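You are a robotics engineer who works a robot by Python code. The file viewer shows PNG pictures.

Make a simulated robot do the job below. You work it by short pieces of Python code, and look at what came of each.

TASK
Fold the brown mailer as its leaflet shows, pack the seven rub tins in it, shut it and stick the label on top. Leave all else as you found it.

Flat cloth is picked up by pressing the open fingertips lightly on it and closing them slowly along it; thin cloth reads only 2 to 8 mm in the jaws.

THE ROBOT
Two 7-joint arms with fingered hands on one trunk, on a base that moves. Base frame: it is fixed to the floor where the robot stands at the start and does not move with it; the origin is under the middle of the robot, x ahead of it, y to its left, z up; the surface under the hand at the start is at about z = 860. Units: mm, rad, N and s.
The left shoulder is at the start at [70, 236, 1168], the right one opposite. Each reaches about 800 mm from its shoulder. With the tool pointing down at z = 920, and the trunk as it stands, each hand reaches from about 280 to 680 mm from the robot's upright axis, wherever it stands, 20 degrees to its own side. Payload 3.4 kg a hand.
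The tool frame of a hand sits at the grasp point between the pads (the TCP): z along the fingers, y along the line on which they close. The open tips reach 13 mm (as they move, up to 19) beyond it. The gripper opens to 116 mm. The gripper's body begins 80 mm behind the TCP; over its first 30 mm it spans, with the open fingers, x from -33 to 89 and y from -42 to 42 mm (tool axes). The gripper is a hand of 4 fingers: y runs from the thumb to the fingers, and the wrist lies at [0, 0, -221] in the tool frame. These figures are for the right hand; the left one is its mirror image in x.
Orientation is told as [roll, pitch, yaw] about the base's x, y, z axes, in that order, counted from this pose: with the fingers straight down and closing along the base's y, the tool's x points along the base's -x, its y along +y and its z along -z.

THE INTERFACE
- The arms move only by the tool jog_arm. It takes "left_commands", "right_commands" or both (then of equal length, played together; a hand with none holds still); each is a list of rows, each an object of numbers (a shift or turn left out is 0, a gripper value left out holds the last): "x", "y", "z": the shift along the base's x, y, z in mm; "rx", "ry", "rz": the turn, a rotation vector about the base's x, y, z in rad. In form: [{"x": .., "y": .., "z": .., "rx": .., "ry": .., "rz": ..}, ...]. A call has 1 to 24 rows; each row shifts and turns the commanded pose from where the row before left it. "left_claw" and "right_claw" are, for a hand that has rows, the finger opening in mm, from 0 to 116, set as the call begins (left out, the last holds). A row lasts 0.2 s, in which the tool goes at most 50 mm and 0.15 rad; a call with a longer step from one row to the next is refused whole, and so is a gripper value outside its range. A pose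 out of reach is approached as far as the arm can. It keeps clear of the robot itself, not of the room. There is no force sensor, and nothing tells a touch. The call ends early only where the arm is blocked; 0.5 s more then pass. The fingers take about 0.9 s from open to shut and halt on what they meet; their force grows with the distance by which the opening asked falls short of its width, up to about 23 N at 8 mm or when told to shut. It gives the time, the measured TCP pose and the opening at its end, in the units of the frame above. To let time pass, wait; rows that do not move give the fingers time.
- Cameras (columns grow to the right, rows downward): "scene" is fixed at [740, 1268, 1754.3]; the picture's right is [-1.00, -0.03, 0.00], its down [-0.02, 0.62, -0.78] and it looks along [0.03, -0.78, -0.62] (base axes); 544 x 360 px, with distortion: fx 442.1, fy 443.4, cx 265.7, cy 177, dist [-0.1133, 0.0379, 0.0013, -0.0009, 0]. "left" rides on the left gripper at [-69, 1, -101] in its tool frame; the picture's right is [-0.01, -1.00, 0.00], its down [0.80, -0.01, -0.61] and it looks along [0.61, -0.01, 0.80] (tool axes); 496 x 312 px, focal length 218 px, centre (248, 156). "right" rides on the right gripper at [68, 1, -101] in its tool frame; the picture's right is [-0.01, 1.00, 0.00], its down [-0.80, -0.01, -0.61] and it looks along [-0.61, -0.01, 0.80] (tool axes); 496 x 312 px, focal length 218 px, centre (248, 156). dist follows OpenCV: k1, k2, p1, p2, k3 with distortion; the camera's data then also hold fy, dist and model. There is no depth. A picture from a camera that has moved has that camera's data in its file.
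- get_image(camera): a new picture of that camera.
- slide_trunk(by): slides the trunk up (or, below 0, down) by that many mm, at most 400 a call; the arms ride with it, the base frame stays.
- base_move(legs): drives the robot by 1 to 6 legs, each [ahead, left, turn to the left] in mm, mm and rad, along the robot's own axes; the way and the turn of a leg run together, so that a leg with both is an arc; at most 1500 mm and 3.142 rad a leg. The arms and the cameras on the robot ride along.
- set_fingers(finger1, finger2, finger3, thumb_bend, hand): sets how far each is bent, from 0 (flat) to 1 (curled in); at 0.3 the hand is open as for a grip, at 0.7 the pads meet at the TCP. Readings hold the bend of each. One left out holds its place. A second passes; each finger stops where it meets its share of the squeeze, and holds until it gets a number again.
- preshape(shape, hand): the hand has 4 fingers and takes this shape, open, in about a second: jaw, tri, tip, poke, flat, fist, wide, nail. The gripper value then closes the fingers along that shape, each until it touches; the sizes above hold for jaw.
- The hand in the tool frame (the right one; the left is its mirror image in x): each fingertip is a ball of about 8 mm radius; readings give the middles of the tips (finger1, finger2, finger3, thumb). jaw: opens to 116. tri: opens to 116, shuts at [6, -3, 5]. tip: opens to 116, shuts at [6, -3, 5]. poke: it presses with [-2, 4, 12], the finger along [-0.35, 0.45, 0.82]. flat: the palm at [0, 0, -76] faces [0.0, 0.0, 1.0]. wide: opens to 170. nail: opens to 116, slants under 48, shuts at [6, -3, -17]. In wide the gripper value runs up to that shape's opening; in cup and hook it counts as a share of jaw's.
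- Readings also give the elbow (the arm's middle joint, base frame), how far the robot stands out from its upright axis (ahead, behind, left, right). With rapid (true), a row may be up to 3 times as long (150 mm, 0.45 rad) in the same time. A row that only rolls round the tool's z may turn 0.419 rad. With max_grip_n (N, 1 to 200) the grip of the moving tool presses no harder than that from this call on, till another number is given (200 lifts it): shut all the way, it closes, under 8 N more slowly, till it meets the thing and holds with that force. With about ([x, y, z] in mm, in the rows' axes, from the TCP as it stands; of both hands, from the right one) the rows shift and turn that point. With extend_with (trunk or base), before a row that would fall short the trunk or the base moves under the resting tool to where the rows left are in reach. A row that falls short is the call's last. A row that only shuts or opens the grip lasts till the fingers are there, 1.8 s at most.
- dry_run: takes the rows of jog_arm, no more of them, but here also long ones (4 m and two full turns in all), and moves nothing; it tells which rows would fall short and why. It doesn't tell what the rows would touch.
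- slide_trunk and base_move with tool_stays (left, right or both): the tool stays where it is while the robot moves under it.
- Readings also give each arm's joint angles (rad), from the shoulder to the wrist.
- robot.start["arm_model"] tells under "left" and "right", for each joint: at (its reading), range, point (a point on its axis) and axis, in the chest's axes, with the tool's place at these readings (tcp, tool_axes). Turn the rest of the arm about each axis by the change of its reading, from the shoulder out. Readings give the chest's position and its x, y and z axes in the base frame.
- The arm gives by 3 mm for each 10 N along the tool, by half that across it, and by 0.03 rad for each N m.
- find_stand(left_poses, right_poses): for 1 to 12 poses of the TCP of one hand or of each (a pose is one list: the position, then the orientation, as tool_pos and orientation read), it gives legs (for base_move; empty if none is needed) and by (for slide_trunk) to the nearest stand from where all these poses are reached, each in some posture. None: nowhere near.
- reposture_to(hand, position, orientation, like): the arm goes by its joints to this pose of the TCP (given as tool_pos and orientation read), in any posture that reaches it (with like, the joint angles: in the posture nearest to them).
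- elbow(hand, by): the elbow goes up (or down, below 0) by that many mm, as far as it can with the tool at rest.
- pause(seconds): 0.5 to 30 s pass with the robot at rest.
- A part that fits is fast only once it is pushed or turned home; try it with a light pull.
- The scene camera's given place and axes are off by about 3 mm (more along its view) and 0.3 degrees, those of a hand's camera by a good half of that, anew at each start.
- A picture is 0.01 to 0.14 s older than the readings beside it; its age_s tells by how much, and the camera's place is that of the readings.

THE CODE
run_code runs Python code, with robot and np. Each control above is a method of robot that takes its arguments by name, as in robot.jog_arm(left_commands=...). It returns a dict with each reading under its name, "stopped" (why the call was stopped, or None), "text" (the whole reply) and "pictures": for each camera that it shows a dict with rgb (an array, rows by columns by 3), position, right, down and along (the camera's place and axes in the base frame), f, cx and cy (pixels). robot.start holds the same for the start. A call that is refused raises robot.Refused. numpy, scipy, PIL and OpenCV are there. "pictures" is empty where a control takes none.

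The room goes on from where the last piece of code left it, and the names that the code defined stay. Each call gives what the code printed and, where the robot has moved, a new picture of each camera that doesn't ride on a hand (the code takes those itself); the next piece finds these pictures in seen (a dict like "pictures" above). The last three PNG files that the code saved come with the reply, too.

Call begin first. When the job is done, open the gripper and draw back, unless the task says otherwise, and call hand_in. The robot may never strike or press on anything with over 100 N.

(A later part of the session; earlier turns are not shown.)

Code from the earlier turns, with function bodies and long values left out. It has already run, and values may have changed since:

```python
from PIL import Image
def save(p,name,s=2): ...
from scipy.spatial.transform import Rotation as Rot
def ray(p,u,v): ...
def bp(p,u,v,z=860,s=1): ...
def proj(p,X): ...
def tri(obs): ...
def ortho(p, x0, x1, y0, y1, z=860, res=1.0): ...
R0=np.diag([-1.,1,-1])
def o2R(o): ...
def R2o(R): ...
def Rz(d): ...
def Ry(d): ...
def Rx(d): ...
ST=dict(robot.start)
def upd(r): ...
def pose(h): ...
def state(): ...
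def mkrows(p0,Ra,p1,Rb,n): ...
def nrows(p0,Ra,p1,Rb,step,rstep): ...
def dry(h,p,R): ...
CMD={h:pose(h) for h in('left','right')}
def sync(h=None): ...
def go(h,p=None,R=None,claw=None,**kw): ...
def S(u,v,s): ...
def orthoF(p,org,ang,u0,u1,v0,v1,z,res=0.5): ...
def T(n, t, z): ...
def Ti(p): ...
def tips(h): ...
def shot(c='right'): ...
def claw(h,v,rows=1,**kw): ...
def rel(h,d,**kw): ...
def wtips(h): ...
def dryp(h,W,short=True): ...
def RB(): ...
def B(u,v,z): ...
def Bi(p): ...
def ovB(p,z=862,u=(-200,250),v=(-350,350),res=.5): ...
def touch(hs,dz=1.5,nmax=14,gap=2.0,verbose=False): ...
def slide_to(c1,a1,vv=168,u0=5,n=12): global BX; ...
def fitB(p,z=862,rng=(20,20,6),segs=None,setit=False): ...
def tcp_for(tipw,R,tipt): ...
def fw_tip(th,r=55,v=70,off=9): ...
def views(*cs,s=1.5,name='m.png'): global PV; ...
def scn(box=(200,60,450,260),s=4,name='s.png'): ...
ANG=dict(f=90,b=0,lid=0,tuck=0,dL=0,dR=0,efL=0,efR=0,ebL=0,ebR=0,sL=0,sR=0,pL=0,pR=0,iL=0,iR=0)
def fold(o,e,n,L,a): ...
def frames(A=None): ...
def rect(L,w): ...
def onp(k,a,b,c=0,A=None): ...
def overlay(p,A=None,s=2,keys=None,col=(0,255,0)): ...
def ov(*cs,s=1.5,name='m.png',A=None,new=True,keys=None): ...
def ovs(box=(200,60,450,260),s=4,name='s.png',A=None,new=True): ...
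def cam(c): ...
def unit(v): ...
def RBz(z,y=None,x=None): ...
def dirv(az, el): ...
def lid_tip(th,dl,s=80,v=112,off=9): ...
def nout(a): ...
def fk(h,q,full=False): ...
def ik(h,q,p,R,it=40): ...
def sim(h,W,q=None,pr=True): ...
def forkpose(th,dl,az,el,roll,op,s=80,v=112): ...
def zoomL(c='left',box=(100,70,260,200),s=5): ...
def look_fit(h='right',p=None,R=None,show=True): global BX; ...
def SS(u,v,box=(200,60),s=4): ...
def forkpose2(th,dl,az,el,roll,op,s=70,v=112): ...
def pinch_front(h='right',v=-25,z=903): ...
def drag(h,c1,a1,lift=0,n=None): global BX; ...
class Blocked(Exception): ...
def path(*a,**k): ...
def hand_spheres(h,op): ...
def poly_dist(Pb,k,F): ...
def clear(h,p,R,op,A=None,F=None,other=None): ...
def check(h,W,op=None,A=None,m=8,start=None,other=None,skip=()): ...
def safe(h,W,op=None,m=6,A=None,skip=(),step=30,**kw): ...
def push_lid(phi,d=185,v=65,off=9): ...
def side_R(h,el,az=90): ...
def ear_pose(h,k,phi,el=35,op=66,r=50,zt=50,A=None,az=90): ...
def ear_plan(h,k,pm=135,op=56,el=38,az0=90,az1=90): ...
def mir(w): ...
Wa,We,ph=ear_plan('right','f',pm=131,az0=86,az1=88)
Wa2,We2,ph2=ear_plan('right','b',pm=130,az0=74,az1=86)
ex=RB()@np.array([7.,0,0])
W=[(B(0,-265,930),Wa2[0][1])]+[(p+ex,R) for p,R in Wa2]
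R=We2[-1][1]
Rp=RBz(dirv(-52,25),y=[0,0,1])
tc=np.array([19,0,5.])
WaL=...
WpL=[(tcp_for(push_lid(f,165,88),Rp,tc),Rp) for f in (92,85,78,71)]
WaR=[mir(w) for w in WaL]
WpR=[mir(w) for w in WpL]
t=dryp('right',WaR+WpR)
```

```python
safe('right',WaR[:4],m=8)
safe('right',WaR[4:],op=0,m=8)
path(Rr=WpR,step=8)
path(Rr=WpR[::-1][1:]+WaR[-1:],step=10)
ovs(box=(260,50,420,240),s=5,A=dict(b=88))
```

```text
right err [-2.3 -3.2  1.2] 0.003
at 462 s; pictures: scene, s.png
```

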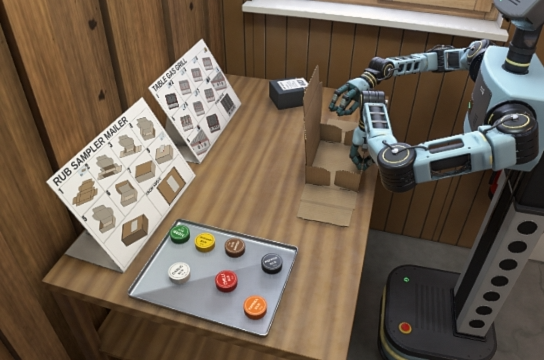

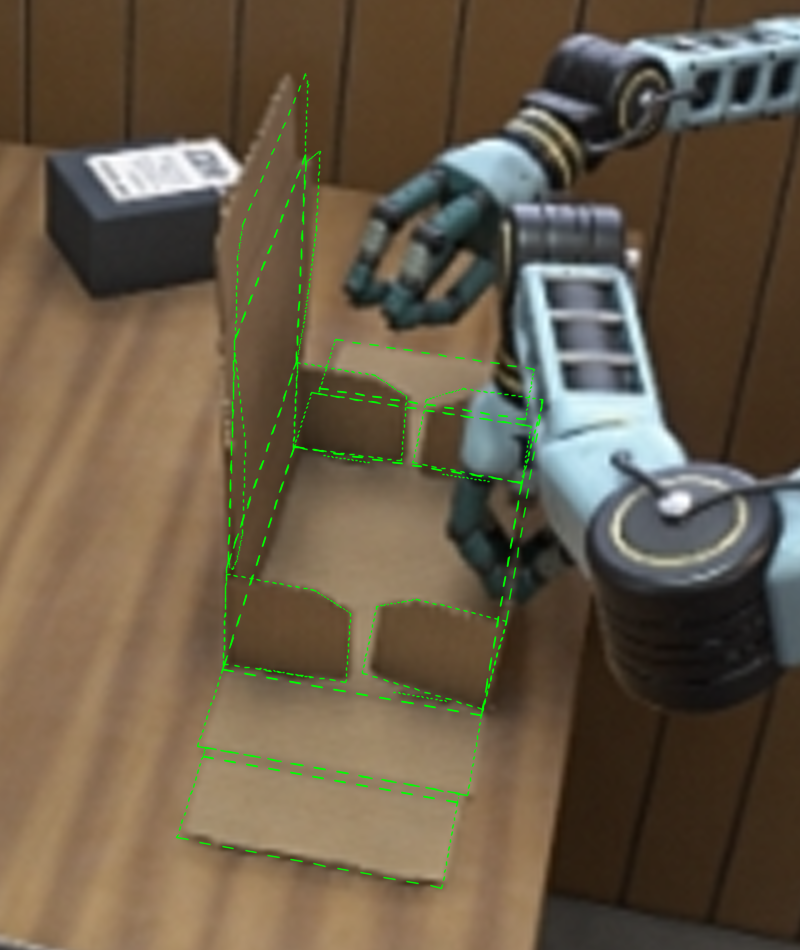

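```python
ANG.update(b=87,lid=-1)
def Rs(el): return RBz(dirv(90,el),y=dirv(90,el-90))
def sideA(th,psi,sd='R'): return {'s'+sd:th,'p'+sd:psi/2,'i'+sd:psi/2}
def side_pose(th,psi,el,op,rho=55,u0=-6,off=9.5):
    R=Rs(el); return (tcp_for(onp('iR',rho,u0,-off,sideA(th,psi)),R,[0,op/2+8,5]),R)
def straddle(psi,rho=55,dz=0,u0=-6,vo=-140.,th=90):
    ti=Bi(onp('iR',rho,u0,-9.5,sideA(th,psi))); to=np.array([u0,vo,ti[2]-dz])
    d=ti-to; el=90-np.degrees(np.arctan2(d[2],d[1])); op=np.linalg.norm(d)-16; R=Rs(el)
    return (tcp_for(B(*ti),R,[0,op/2+8,5]),R),op,el
SEQ=[(25,5,25,20),(40,8,27,20),(55,10,30,20),(70,12,33,20),(83,12,36,20),(90,20,40,20),(90,40,48,35),(90,60,58,50)]
Wside=[side_pose(*a) for a in SEQ]; ops=[a[3] for a in SEQ]; As=[sideA(*a[:2]) for a in SEQ]
for psi,dz,rho in[(80,32,55),(95,18,54),(110,8,53),(125,2,52),(140,0,51),(155,0,50),(168,0,49),(178,0,48)]:
    w,op,el=straddle(psi,rho,dz); Wside.append(w); ops.append(op); As.append(sideA(90,psi)); print(psi,round(op),round(el),Bi(w[0]))
Rh=RB()@Rx(-20)@Rz(90)@R0; ph=tcp_for(B(-5,45,871),Rh,[-19,0,5]); print(Bi(ph))
check('right',Wside,op=ops,A=As,m=6,other=(ph,Rh,70))
Rin=Rs(25); Win=[(B(-40,-230,1030),RBz(dirv(70,40),y=[0,0,1])),(tcp_for(B(-6,-335,960),Rin,[0,18,5]),Rin),(tcp_for(B(-6,-330,912),Rin,[0,18,5]),Rin),(tcp_for(B(-6,-258,912),Rin,[0,18,5]),Rin)]
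sim('right',Win+Wside[::2]); print(dryp('right',Win+Wside))
check('right',Win,op=20,m=8)
```

```text
80 58 65 [  -6.  -108.6  949.5]
95 56 76 [  -6.  -106.2  942. ]
110 54 83 [  -6.  -106.   932.4]
125 49 88 [  -6.  -107.8  921.6]
140 41 90 [  -6.  -111.5  910.8]
155 31 90 [  -6.  -116.5  901.4]
168 21 90 [  -6.  -121.5  895.9]
178 13 90 [  -6.  -125.7  893.5]
[ -5.   28.9 882.2]
  right wp 0 {'iR': (-9, 'distFn'), 'table': (3, 'proxTc')}
  right wp 1 {'iR': (-5, 'distFc')}
  right wp 2 {'iR': (-1, 'distFn')}
  right wp 3 {'iR': (0, 'tipFc')}
  right wp 4 {'iR': (0, 'tipFc')}
  right wp 5 {'iR': (0, 'tipFn')}
  right wp 6 {'iR': (0, 'tipFc')}
  right wp 7 {'sR': (2, 'tipTc'), 'pR': (2, 'tipTc'), 'iR': (0, 'tipFc')}
  right wp 8 {'ebR': (4, 'tipTn'), 'sR': (0, 'tipTc'), 'pR': (2, 'tipTc'), 'iR': (0, 'tipFc')}
  right wp 9 {'ebR': (4, 'tipTn'), 'sR': (0, 'tipTc'), 'pR': (3, 'tipTc'), 'iR': (0, 'tipFc')}
  right wp 10 {'ebR': (4, 'tipTn'), 'sR': (0, 'tipTc'), 'pR': (5, 'distTc'), 'iR': (0, 'tipFc')}
  right wp 11 {'ebR': (4, 'tipTn'), 'sR': (0, 'tipTc'), 'iR': (0, 'tipFc')}
  right wp 12 {'ebR': (3, 'tipTn'), 'sR': (0, 'tipTn'), 'iR': (0, 'tipFc')}
  right wp 13 {'ebR': (4, 'tipTn'), 'sR': (0, 'tipTc'), 'iR': (0, 'tipFc')}
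  right wp 14 {'ebR': (3, 'tipTn'), 'sR': (0, 'tipTn'), 'iR': (0, 'tipFn')}
  right wp 15 {'efR': (3, 'tipFc'), 'ebR': (4, 'tipTn'), 'sR': (0, 'tipTc'), 'iR': (0, 'tipFc')}
[0.54, 1.56, -0.65, 1.98, -0.88, 0.93, 2.06] err 0.000 elb [-384. -490. 1202.] wr [ -98. -389. 1172.]
[0.8, 0.99, -0.76, 0.79, -0.87, 1.76, 1.27] err 0.001 elb [-280. -432. 1106.] wr [  -6. -548. 1039.]
[0.81, 0.88, -0.8, 0.6, -0.92, 1.77, 1.13] err 0.000 elb [-263. -411. 1090.] wr [  -6. -543.  991.]
[0.61, 0.94, -0.7, 1.03, -0.89, 1.53, 1.33] err 0.000 elb [-296. -425. 1075.] wr [  -6. -471.  991.]
[0.61, 0.95, -0.7, 1.05, -0.89, 1.53, 1.33] err 0.000 elb [-296. -426. 1076.] wr [  -6. -471.  995.]
[0.62, 1.05, -0.67, 1.41, -0.94, 1.39, 1.62] err 0.000 elb [-308. -444. 1098.] wr [  -6. -414. 1073.]
[0.73, 1.02, -0.74, 1.62, -1.09, 1.29, 1.9] err 0.000 elb [-293. -439. 1103.] wr [  -6. -338. 1118.]
[0.87, 0.95, -0.87, 1.72, -1.34, 1.3, 2.15] err 0.000 elb [-267. -424. 1107.] wr [  -6. -270. 1143.]
[1.01, 0.84, -1.04, 1.74, -1.61, 1.4, 2.36] err 0.000 elb [-236. -400. 1113.] wr [  -6. -204. 1149.]
[1.17, 0.68, -1.23, 1.7, -1.81, 1.59, 2.54] err 0.000 elb [-201. -364. 1126.] wr [  -6. -131. 1152.]
[1.18, 0.63, -1.31, 1.66, -1.88, 1.63, 2.57] err 0.000 elb [-193. -352. 1124.] wr [  -6. -111. 1132.]
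[1.15, 0.65, -1.31, 1.66, -1.9, 1.6, 2.55] err 0.000 elb [-199. -357. 1119.] wr [  -6. -122. 1117.]
every row is in reach
  right wp 2 {'table': (-1, 'proxTc')}
  right wp 3 {'iR': (6, 'distTc'), 'table': (-1, 'proxTc')}
at 462 s; pictures: scene
```

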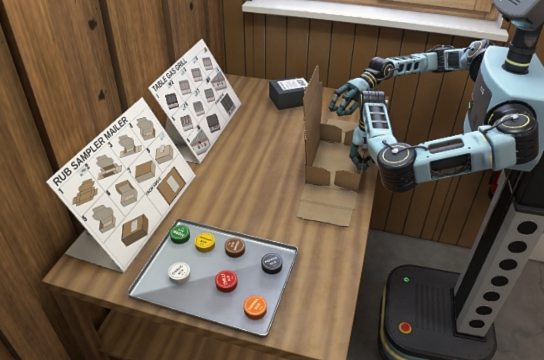

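```python
Win=[(B(-40,-230,1030),RBz(dirv(70,40),y=[0,0,1])),(tcp_for(B(-6,-325,970),Rin,[0,18,5]),Rin),(tcp_for(B(-6,-318,921),Rin,[0,18,5]),Rin)]
safe('right',Win,op=20,m=6,fine=True)
def roll_about(h,v_edge,ang,n=8):
    p,R=CMD[h]; c=B(0,v_edge,860); ax=RB()@np.array([1.,0,0]); W=[]
    for s in np.linspace(0,1,n+1)[1:]:
        Q=Rot.from_rotvec(ax*np.radians(ang*s)).as_matrix(); W.append((c+Q@(p-c),Q@R))
    return W
sync('left'); pinch0=CMD['left']
Wr=roll_about('left',130.5,-19); t=dryp('left',Wr); print(t); assert t.startswith('every')
path(L=Wr,step=8)
views('right','left'); scn(box=(260,50,420,240),s=5)
```

```text
every row is in reach
at 470 s; pictures: scene, m.png, s.png
```

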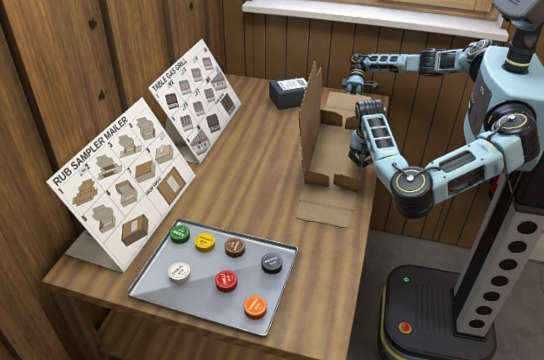

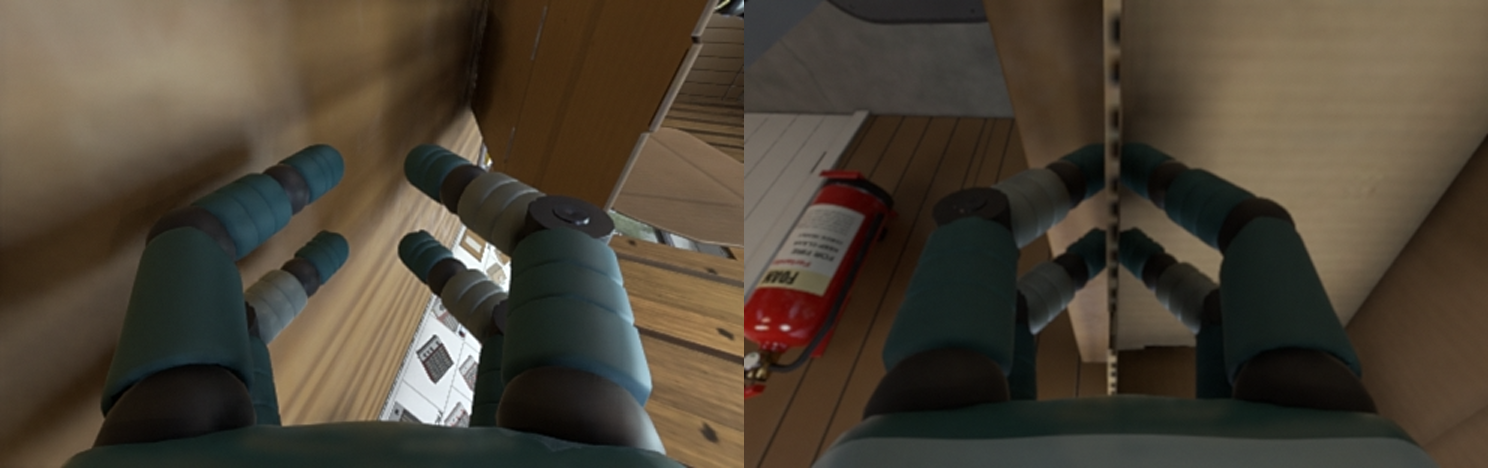

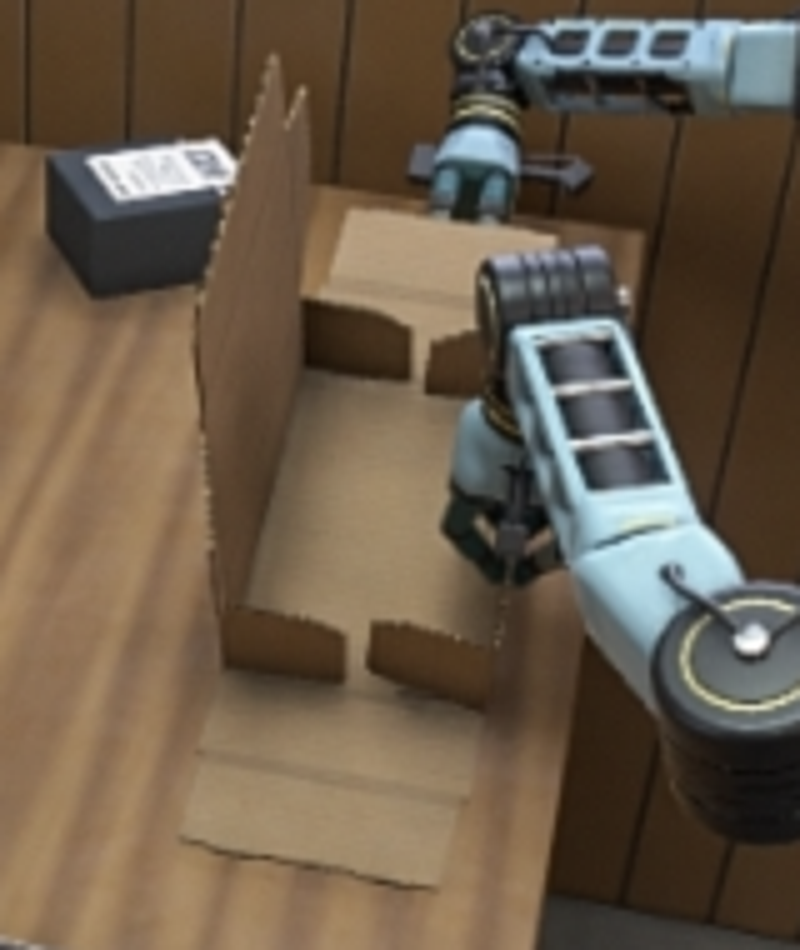

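```python
go('right',tcp_for(B(-6,-242,921),Rin,[0,18,5]),Rin,step=12,fine=True)
views('right',name='m1.png')
path(L=Wr[::-1][1:]+[pinch0],step=8,free=False)
A=sideA(30,5); ov('right','left',A=A); ovs(box=(260,50,420,240),s=5,A=A)
```

```text
at 476 s; pictures: scene, m1.png, m.png, s.png
```

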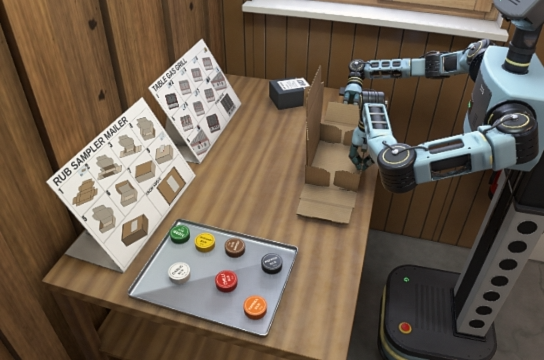

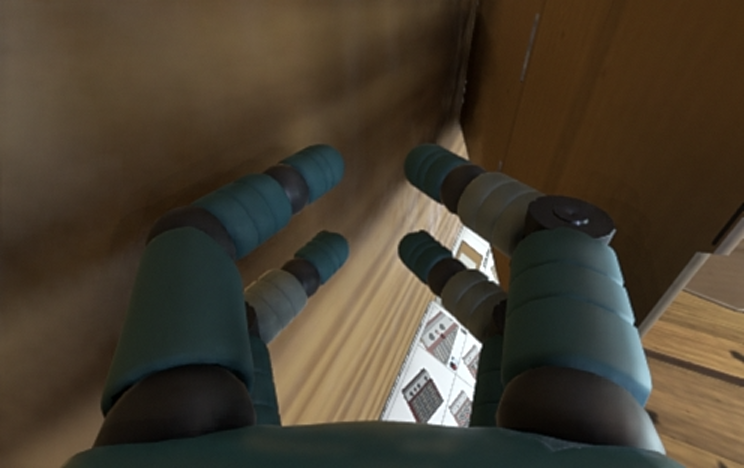

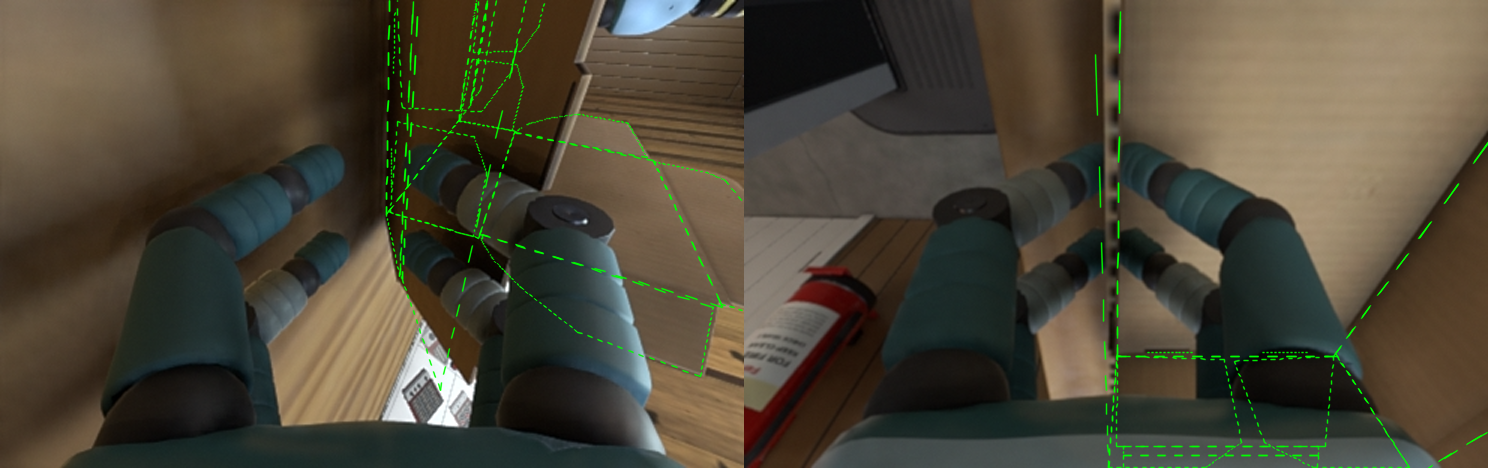

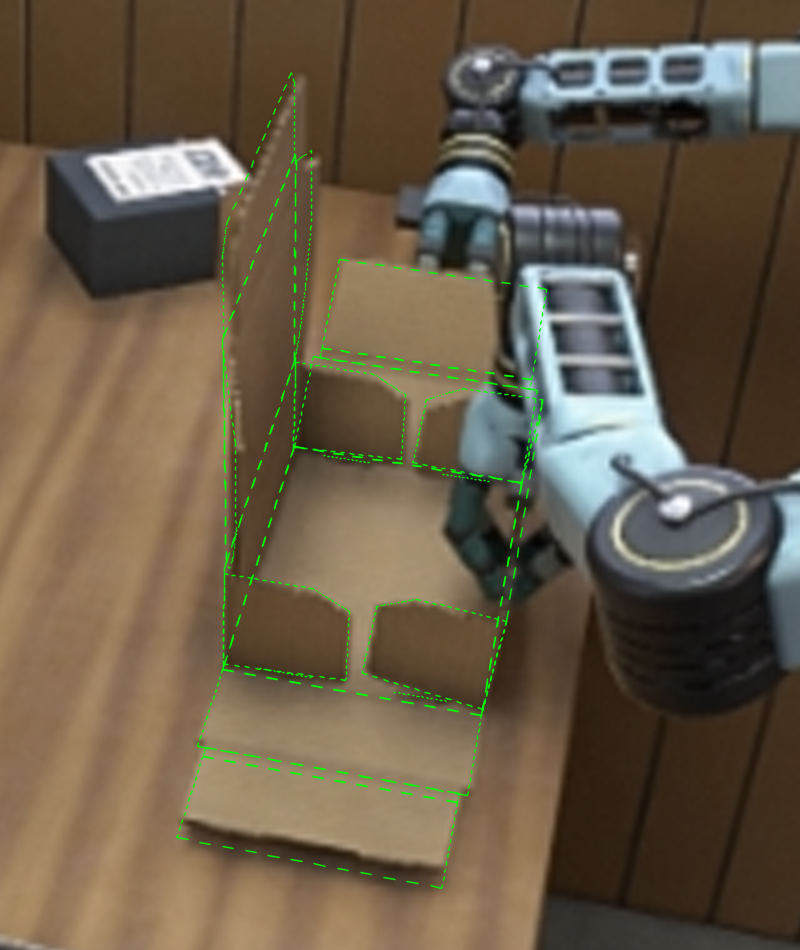

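```python
ANG.update(sideA(30,5)); ANG.update(sL=4)
claw('left',36,rows=3)
Rv=RB()@Rz(90)@R0; Rh=RB()@Rx(-20)@Rz(90)@R0; ph=tcp_for(B(-2,45,871),Rh,[-19,0,5])
safe('left',[(B(-84,25,972),Rv)],m=2,step=20)
safe('left',[(B(-2,35,972),Rh),(ph+[0,0,10],Rh)],op=56,m=3,step=20,fine=True)
touch(['left'],dz=2.5,gap=6)
ov('right','left'); ovs(box=(260,50,420,240),s=5)
```

```text
left touch: cmd 874.7 meas 884.5 tips z [873.5 887.2 887.1 873.2]
at 486 s; pictures: scene, m.png, s.png
```

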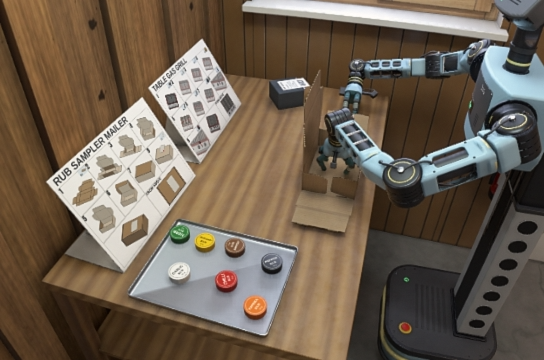

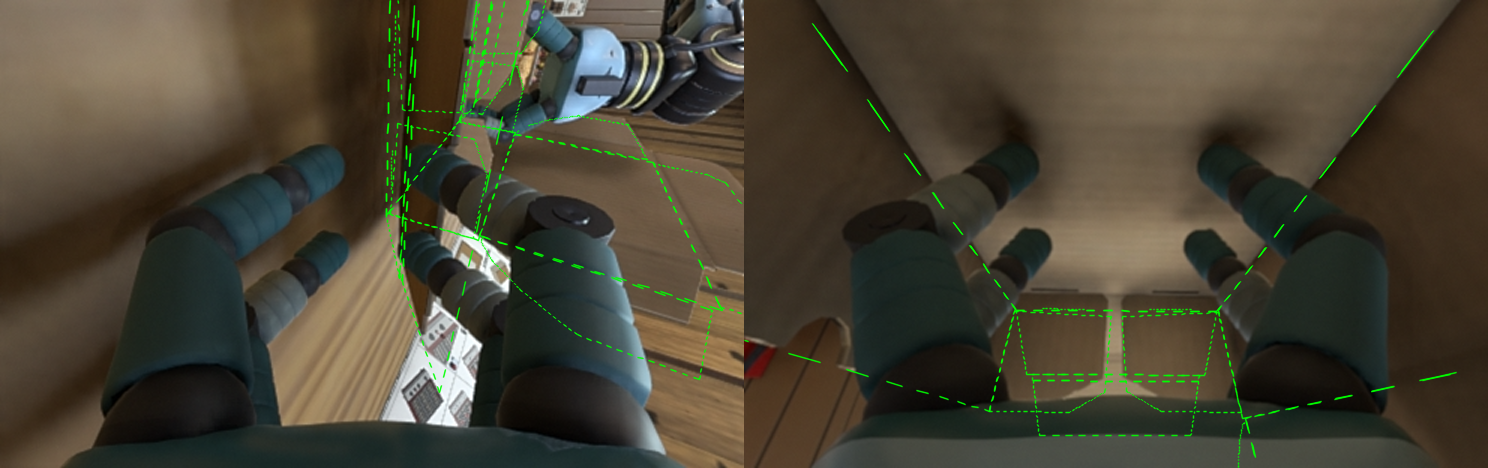

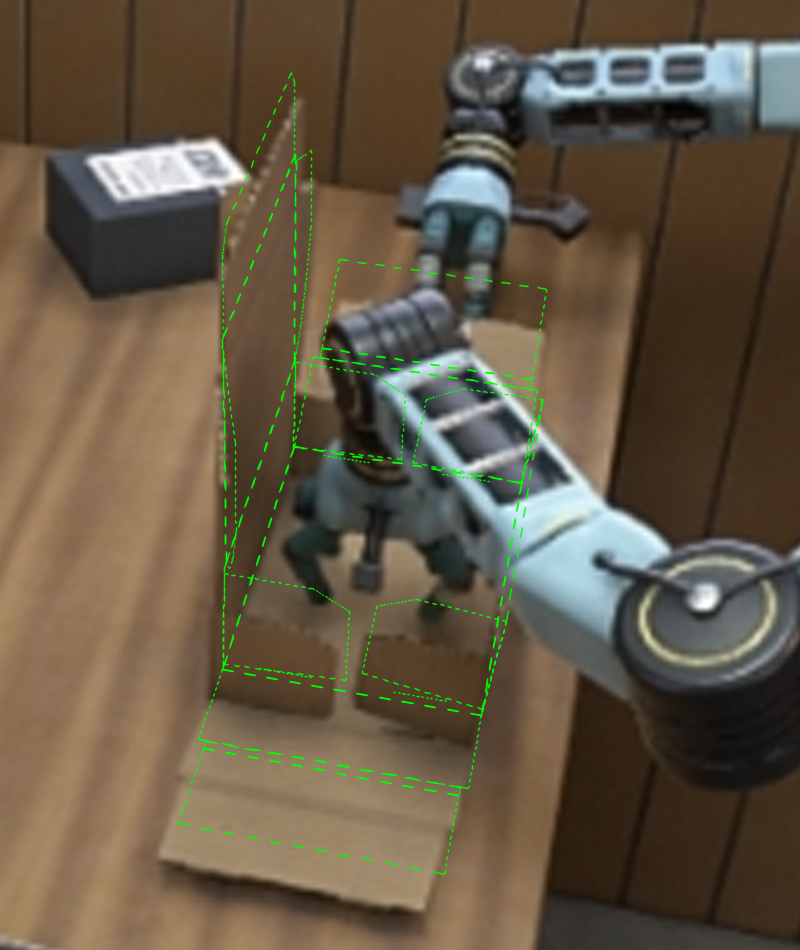

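```python
pl=PV['left']
pts=[Bi(bp(pl,u-744,v,862,1.5)) for u,v in[(1033,291),(1078,291),(1152,291),(1200,292)]]; print(pts)
f=fitB(pl,rng=(10,36,3)); print(f)
ps=PV['scene']; print([Bi(bp(ps,*SS(u,v,(260,50),5),862)) for u,v in[(178,775),(445,825)]])
```

```text
[array([-59.4, -89.2, 862. ]), array([-27.5, -88.7, 862. ]), array([ 24.8, -87.9, 862. ]), array([ 59. , -89.1, 862. ])]
({'c': array([447.7,   4.3]), 'a': np.float64(-2.9383896577788926)}, np.float64(0.977), np.float64(5.3))
[array([ 87.4, 235.2, 862. ]), array([-72.6, 235.7, 862. ])]
at 486 s; pictures: none, as the robot has not moved
```

```python
BX=dict(c=Ti(B(2,30,0))[:2],a=-2.5); print(BX,Bi(pose('left')[0]),[Bi(t) for t in wtips('right')])
def side_plan():
    SEQ=[(29,5,25,20),(40,8,27,20),(55,10,30,20),(70,12,33,20),(83,12,36,20),(90,20,40,20),(90,40,48,35),(90,60,58,50)]
    Ws=[side_pose(*a) for a in SEQ]; ops=[a[3] for a in SEQ]; As=[a[:2] for a in SEQ]
    for psi,dz,rho in[(80,32,55),(95,18,54),(110,8,53),(125,2,52),(140,0,51),(155,0,50),(168,0,49),(178,0,48)]:
        w,op,el=straddle(psi,rho,dz); Ws.append(w); ops.append(op); As.append((90,psi))
    return Ws,ops,As
Wside,ops,As=side_plan()
check('right',Wside,op=ops,A=[sideA(*a) for a in As],m=8,skip=('iR','sR','pR','ebR','efR'))
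path(Rr=Wside[:3],step=8,rstep=.06)
A=sideA(*As[2]); ov('right','left',A=A); ovs(box=(260,50,420,240),s=5,A=A)
```

```text
{'c': array([447.1,   1. ]), 'a': -2.5} [ -3.6  -1.2 884.5] [array([ -21.4, -270.7,  920.8]), array([  16.7, -272.2,  921.9]), array([  17. , -286.4,  889.2]), array([ -21.6, -286. ,  888.8])]
at 490 s; pictures: scene, m.png, s.png
```

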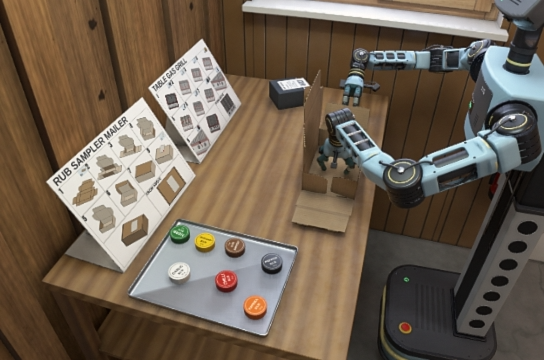

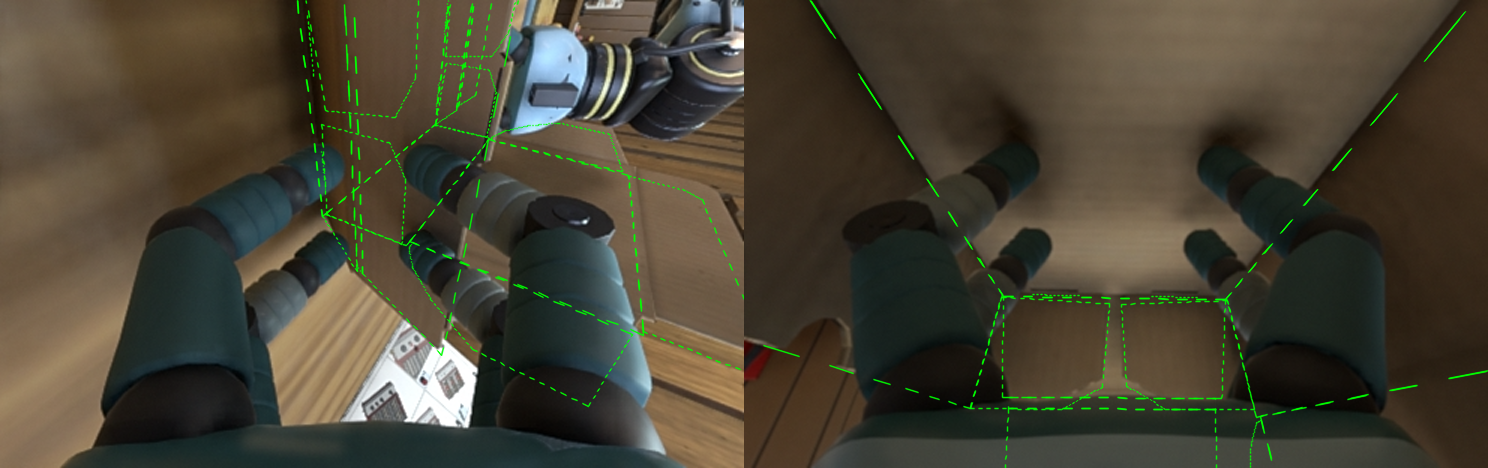

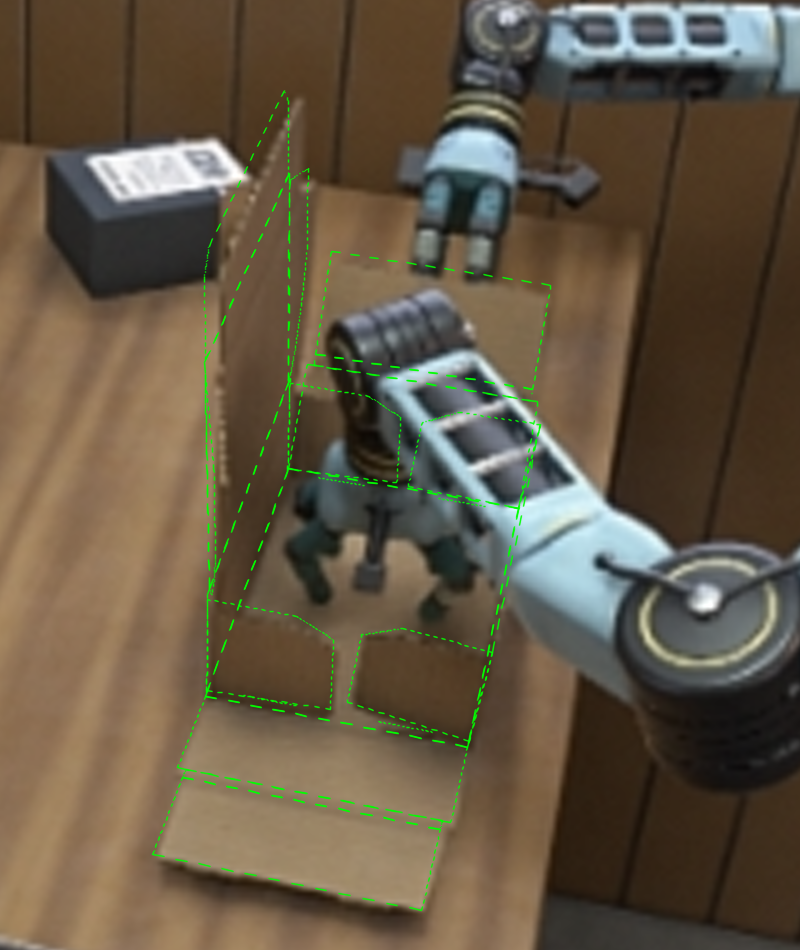

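```python
ANG.update(b=88,lid=0)
path(Rr=Wside[3:6],step=8,rstep=.06)
A=sideA(*As[5]); ov('right','left',A=A); ovs(box=(260,50,420,240),s=5,A=A)
```

```text
at 493 s; pictures: scene, m.png, s.png
```

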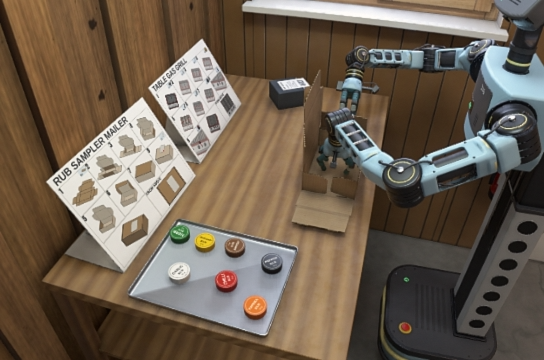

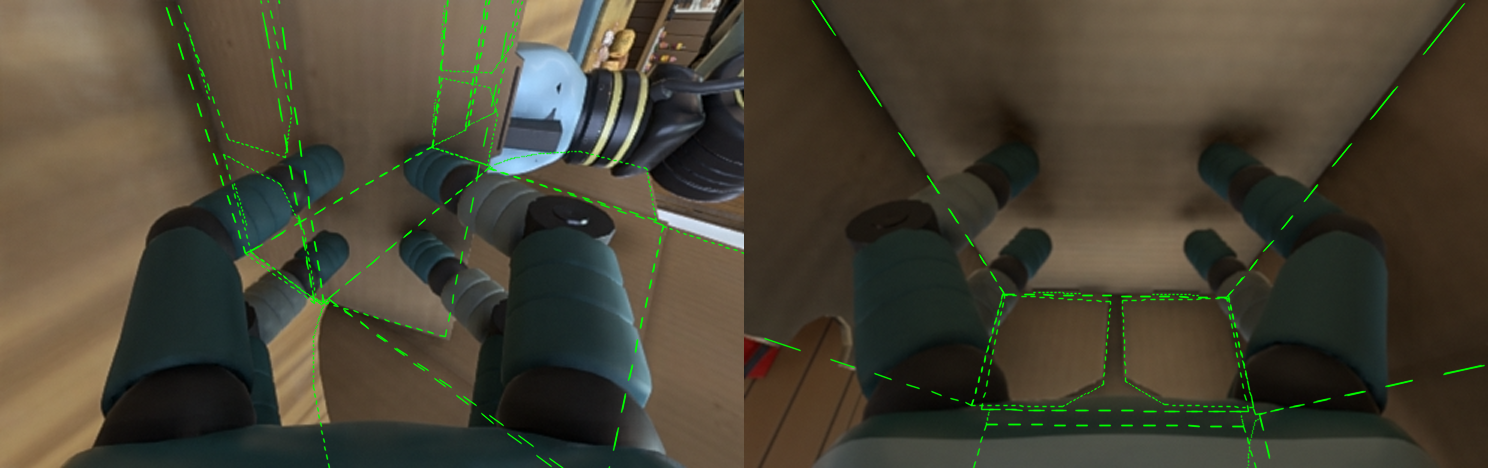

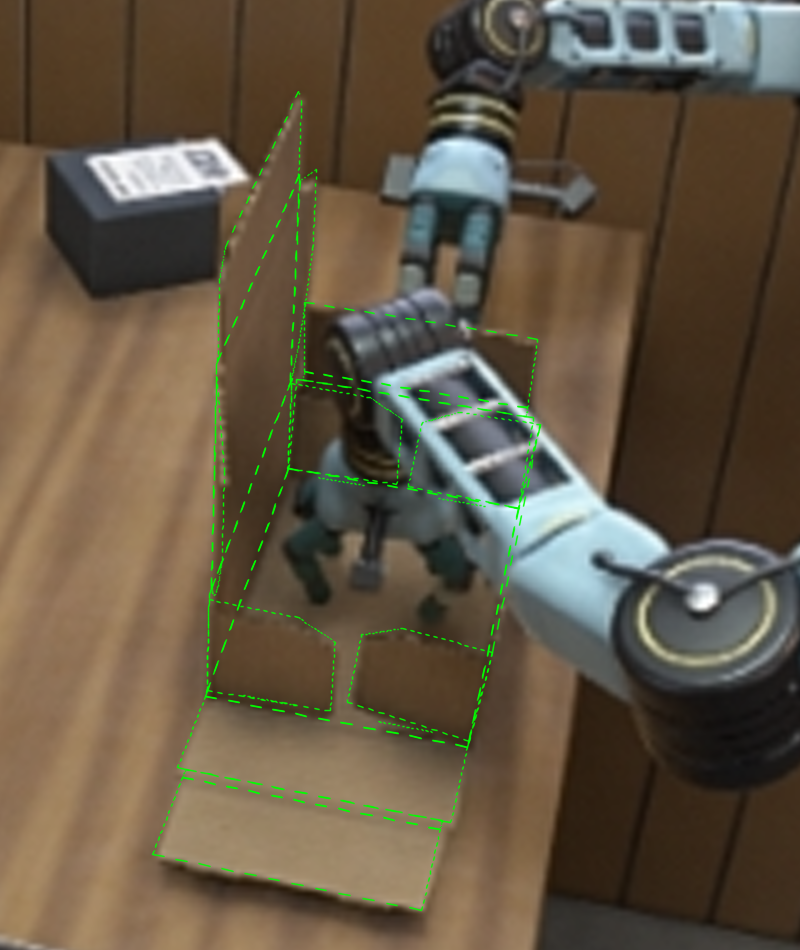

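```python
for i in range(6,11):
    path(Rr=[Wside[i]],rc=float(ops[i]),step=6,rstep=.06,free=False)
    if i==8: A=sideA(*As[i]); ov('right','left',A=A,name='m1.png')
A=sideA(*As[10]); ov('right','left',A=A); ovs(box=(260,50,420,240),s=5,A=A); print(tips('right'))
```

```text
[[ 19.5  36.8   4.6]
 [-18.8  37.5   5.5]
 [-18.6 -34.5   5.1]
 [ 19.  -35.2   5.3]]
at 500 s; pictures: scene, m1.png, m.png, s.png
```

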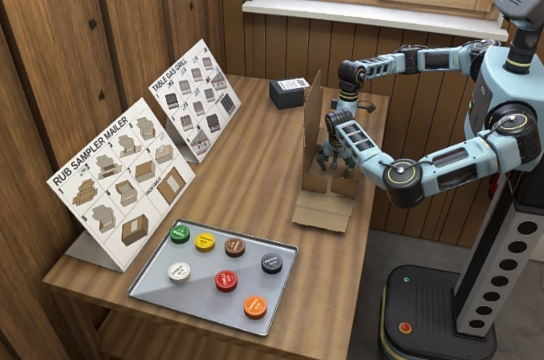

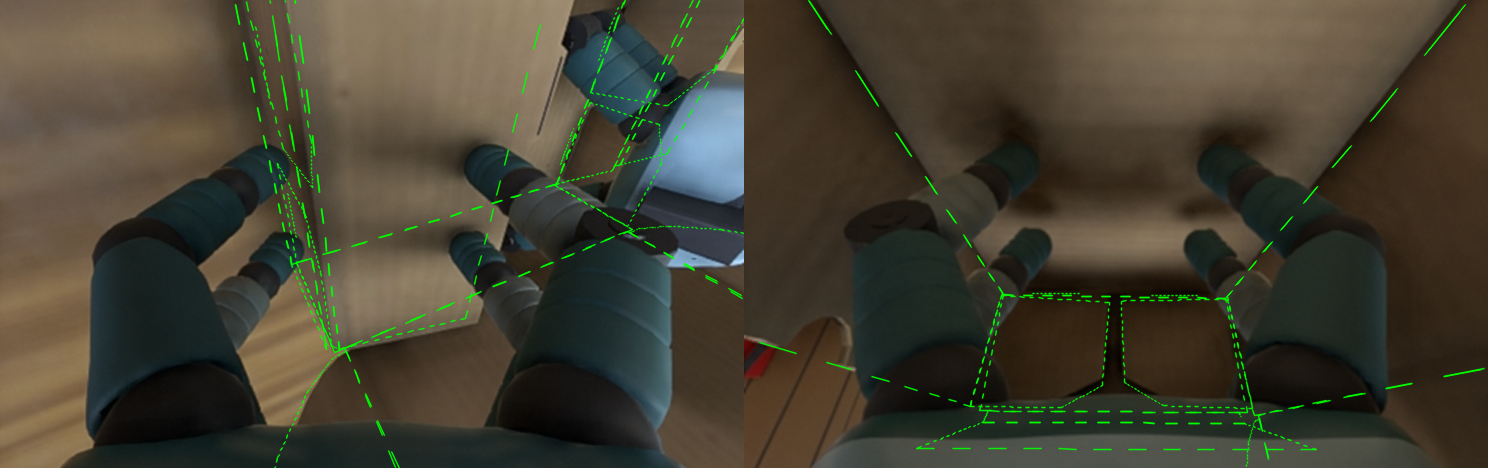

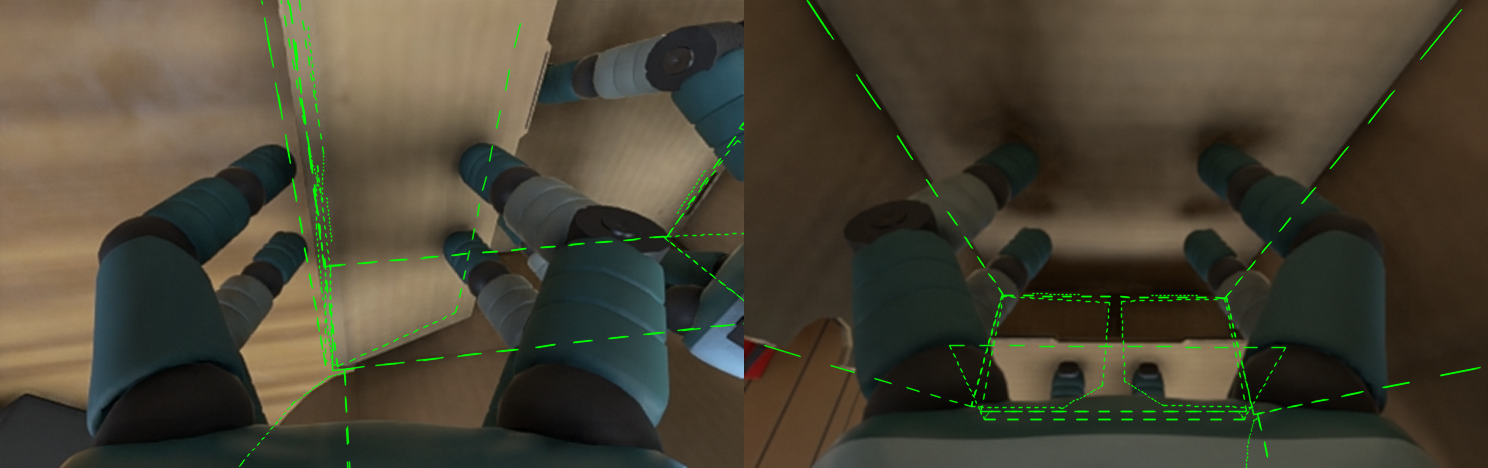

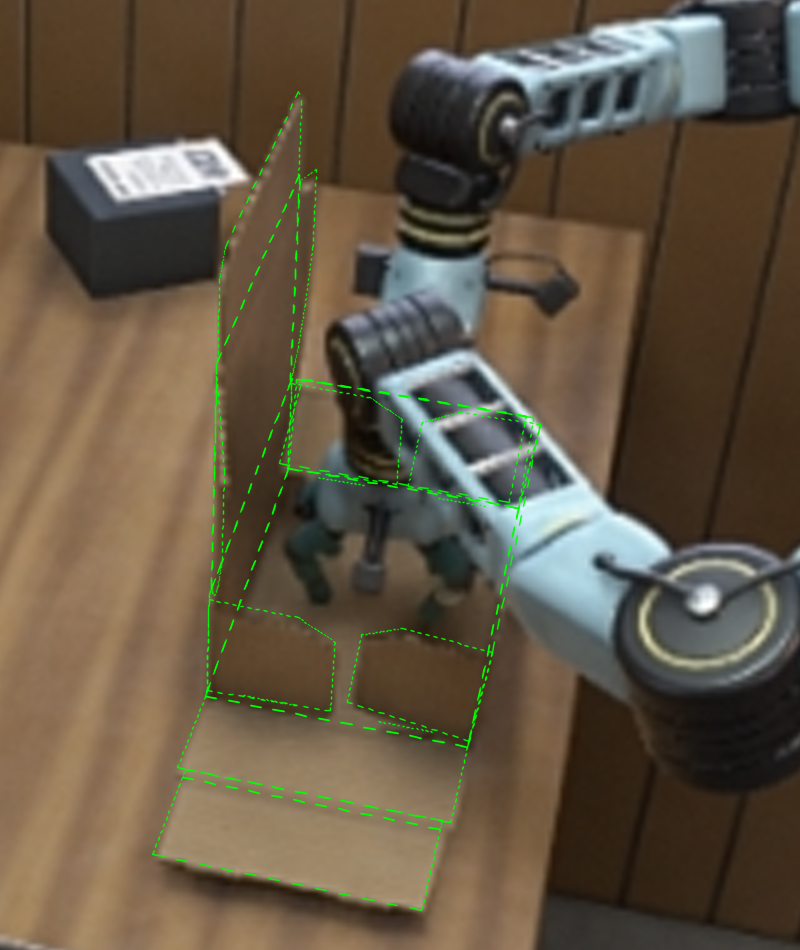

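```python
for i in range(11,14):
    path(Rr=[Wside[i]],rc=float(ops[i]),step=4,rstep=.06,free=False)
    print(i,ST['right_opening'],tips('right')[:,1],Bi(pose('right')[0]))
A=sideA(*As[13]); ov('right','left',A=A)
```

```text
11 52.8 [ 36.8  38.4 -33.1 -33.1] [  -5.3 -107.8  921.3]
12 39.8 [ 29.9  30.4 -24.1 -23.9] [  -7.1 -109.8  910.1]
13 33.0 [ 23.6  25.1 -19.5 -20.7] [  -6.1 -114.8  901.5]
at 504 s; pictures: scene, m.png
```

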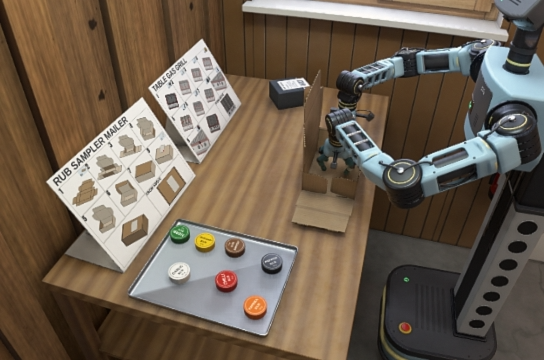

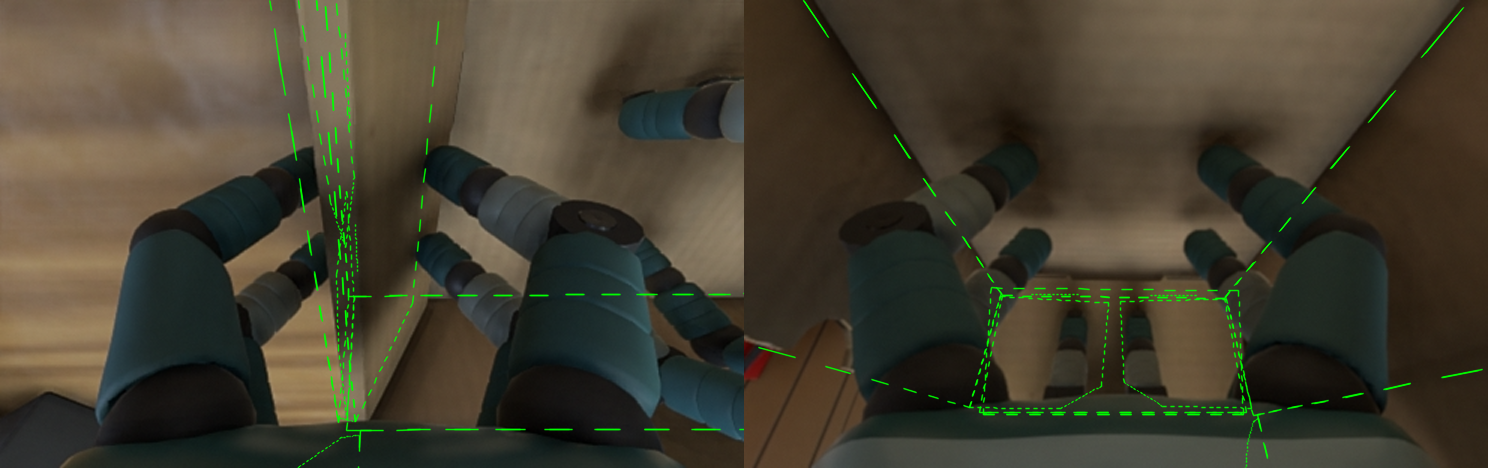

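```python
BX['c']=Ti(B(0,4.5,0))[:2]
Wside,ops,As=side_plan()
ims=[]
for i in range(14,16):
    path(Rr=[Wside[i]],rc=float(ops[i]),step=3,rstep=.06,free=False)
    print(i,ST['right_opening'],tips('right')[:,1],Bi(pose('right')[0])); ims.append(zoomL('left',box=(150,160,350,280),s=3))
claw('right',0,rows=5); print(ST['right_opening'],tips('right')[:,1],Bi(pose('right')[0])); ims.append(zoomL('left',box=(150,160,350,280),s=3))
Image.fromarray(np.hstack(ims)).save('z.png')
A=sideA(90,180); ov('right','left',A=A)
```

```text
right err [-0.7  0.4  4.2] 0.004
14 24.3 [ 18.8  18.2 -16.3 -15.6] [  -6.8 -121.3  900.1]
right err [0.6 2.4 6. ] 0.003
15 24.0 [ 17.4  17.1 -13.6 -13.5] [  -6.  -123.2  899.5]
23.9 [ 17.4  17.1 -13.6 -13.5] [  -6.1 -123.4  899.4]
at 507 s; pictures: scene, z.png, m.png
```

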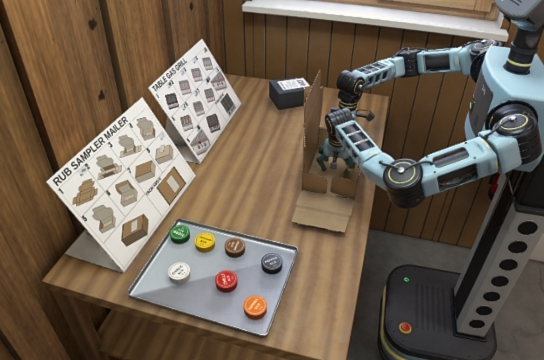

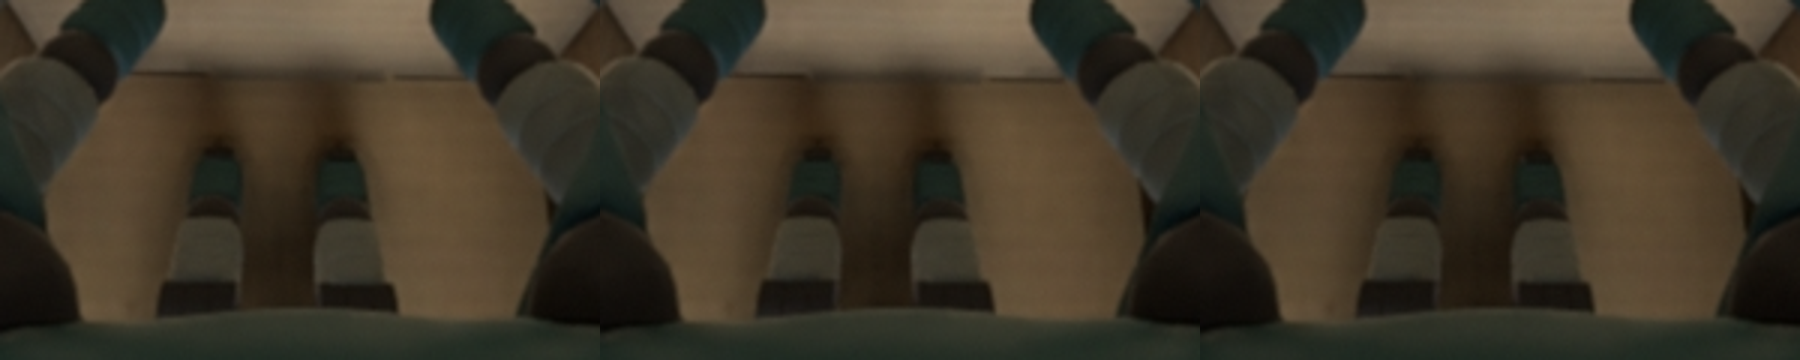

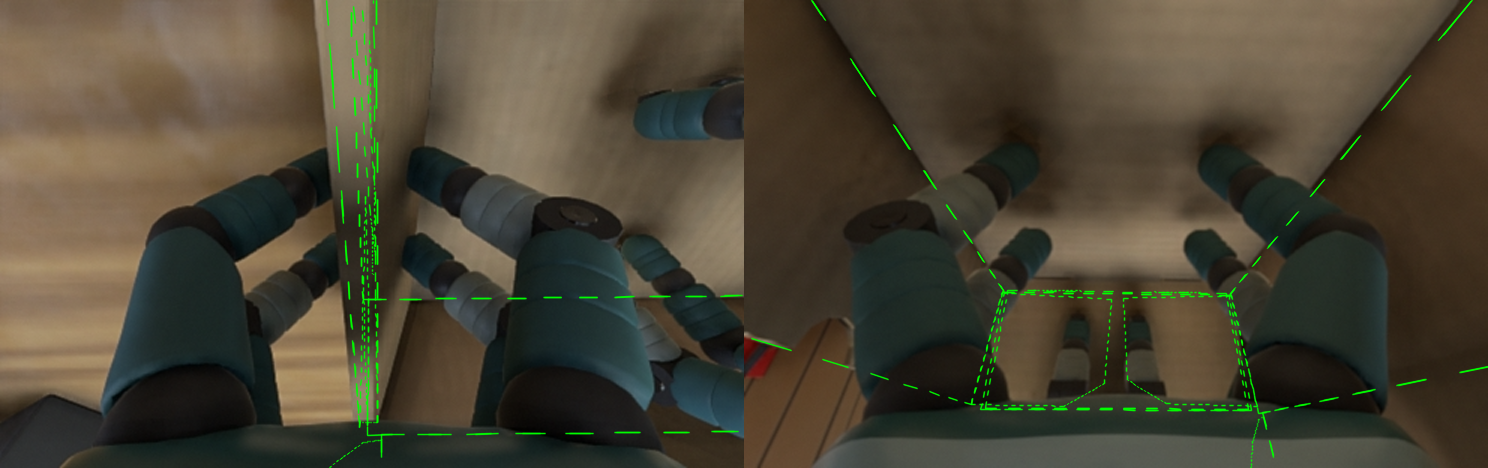

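```python
ims=[]
for dz in (4,3,2):
    rel('right',[0,0,dz],quiet=True,step=2)
    print(CMD['right'][0][2].round(1),ST['right_opening'],tips('right')[:,1],Bi(pose('right')[0])); ims.append(zoomL('left',box=(150,160,350,280),s=3))
Image.fromarray(np.hstack(ims)).save('z.png')
ov('right','left',A=A)
```

```text
897.5 19.5 [ 9.8  9.9 -9.4 -8.7] [  -6.4 -128.1  897.6]
900.5 16.3 [ 9.5 10.8 -8.7 -8.7] [  -6.4 -126.6  897.7]
902.5 15.6 [ 9.5 10.8 -8.7 -8.8] [  -6.4 -126.6  897.9]
at 509 s; pictures: scene, z.png, m.png
```

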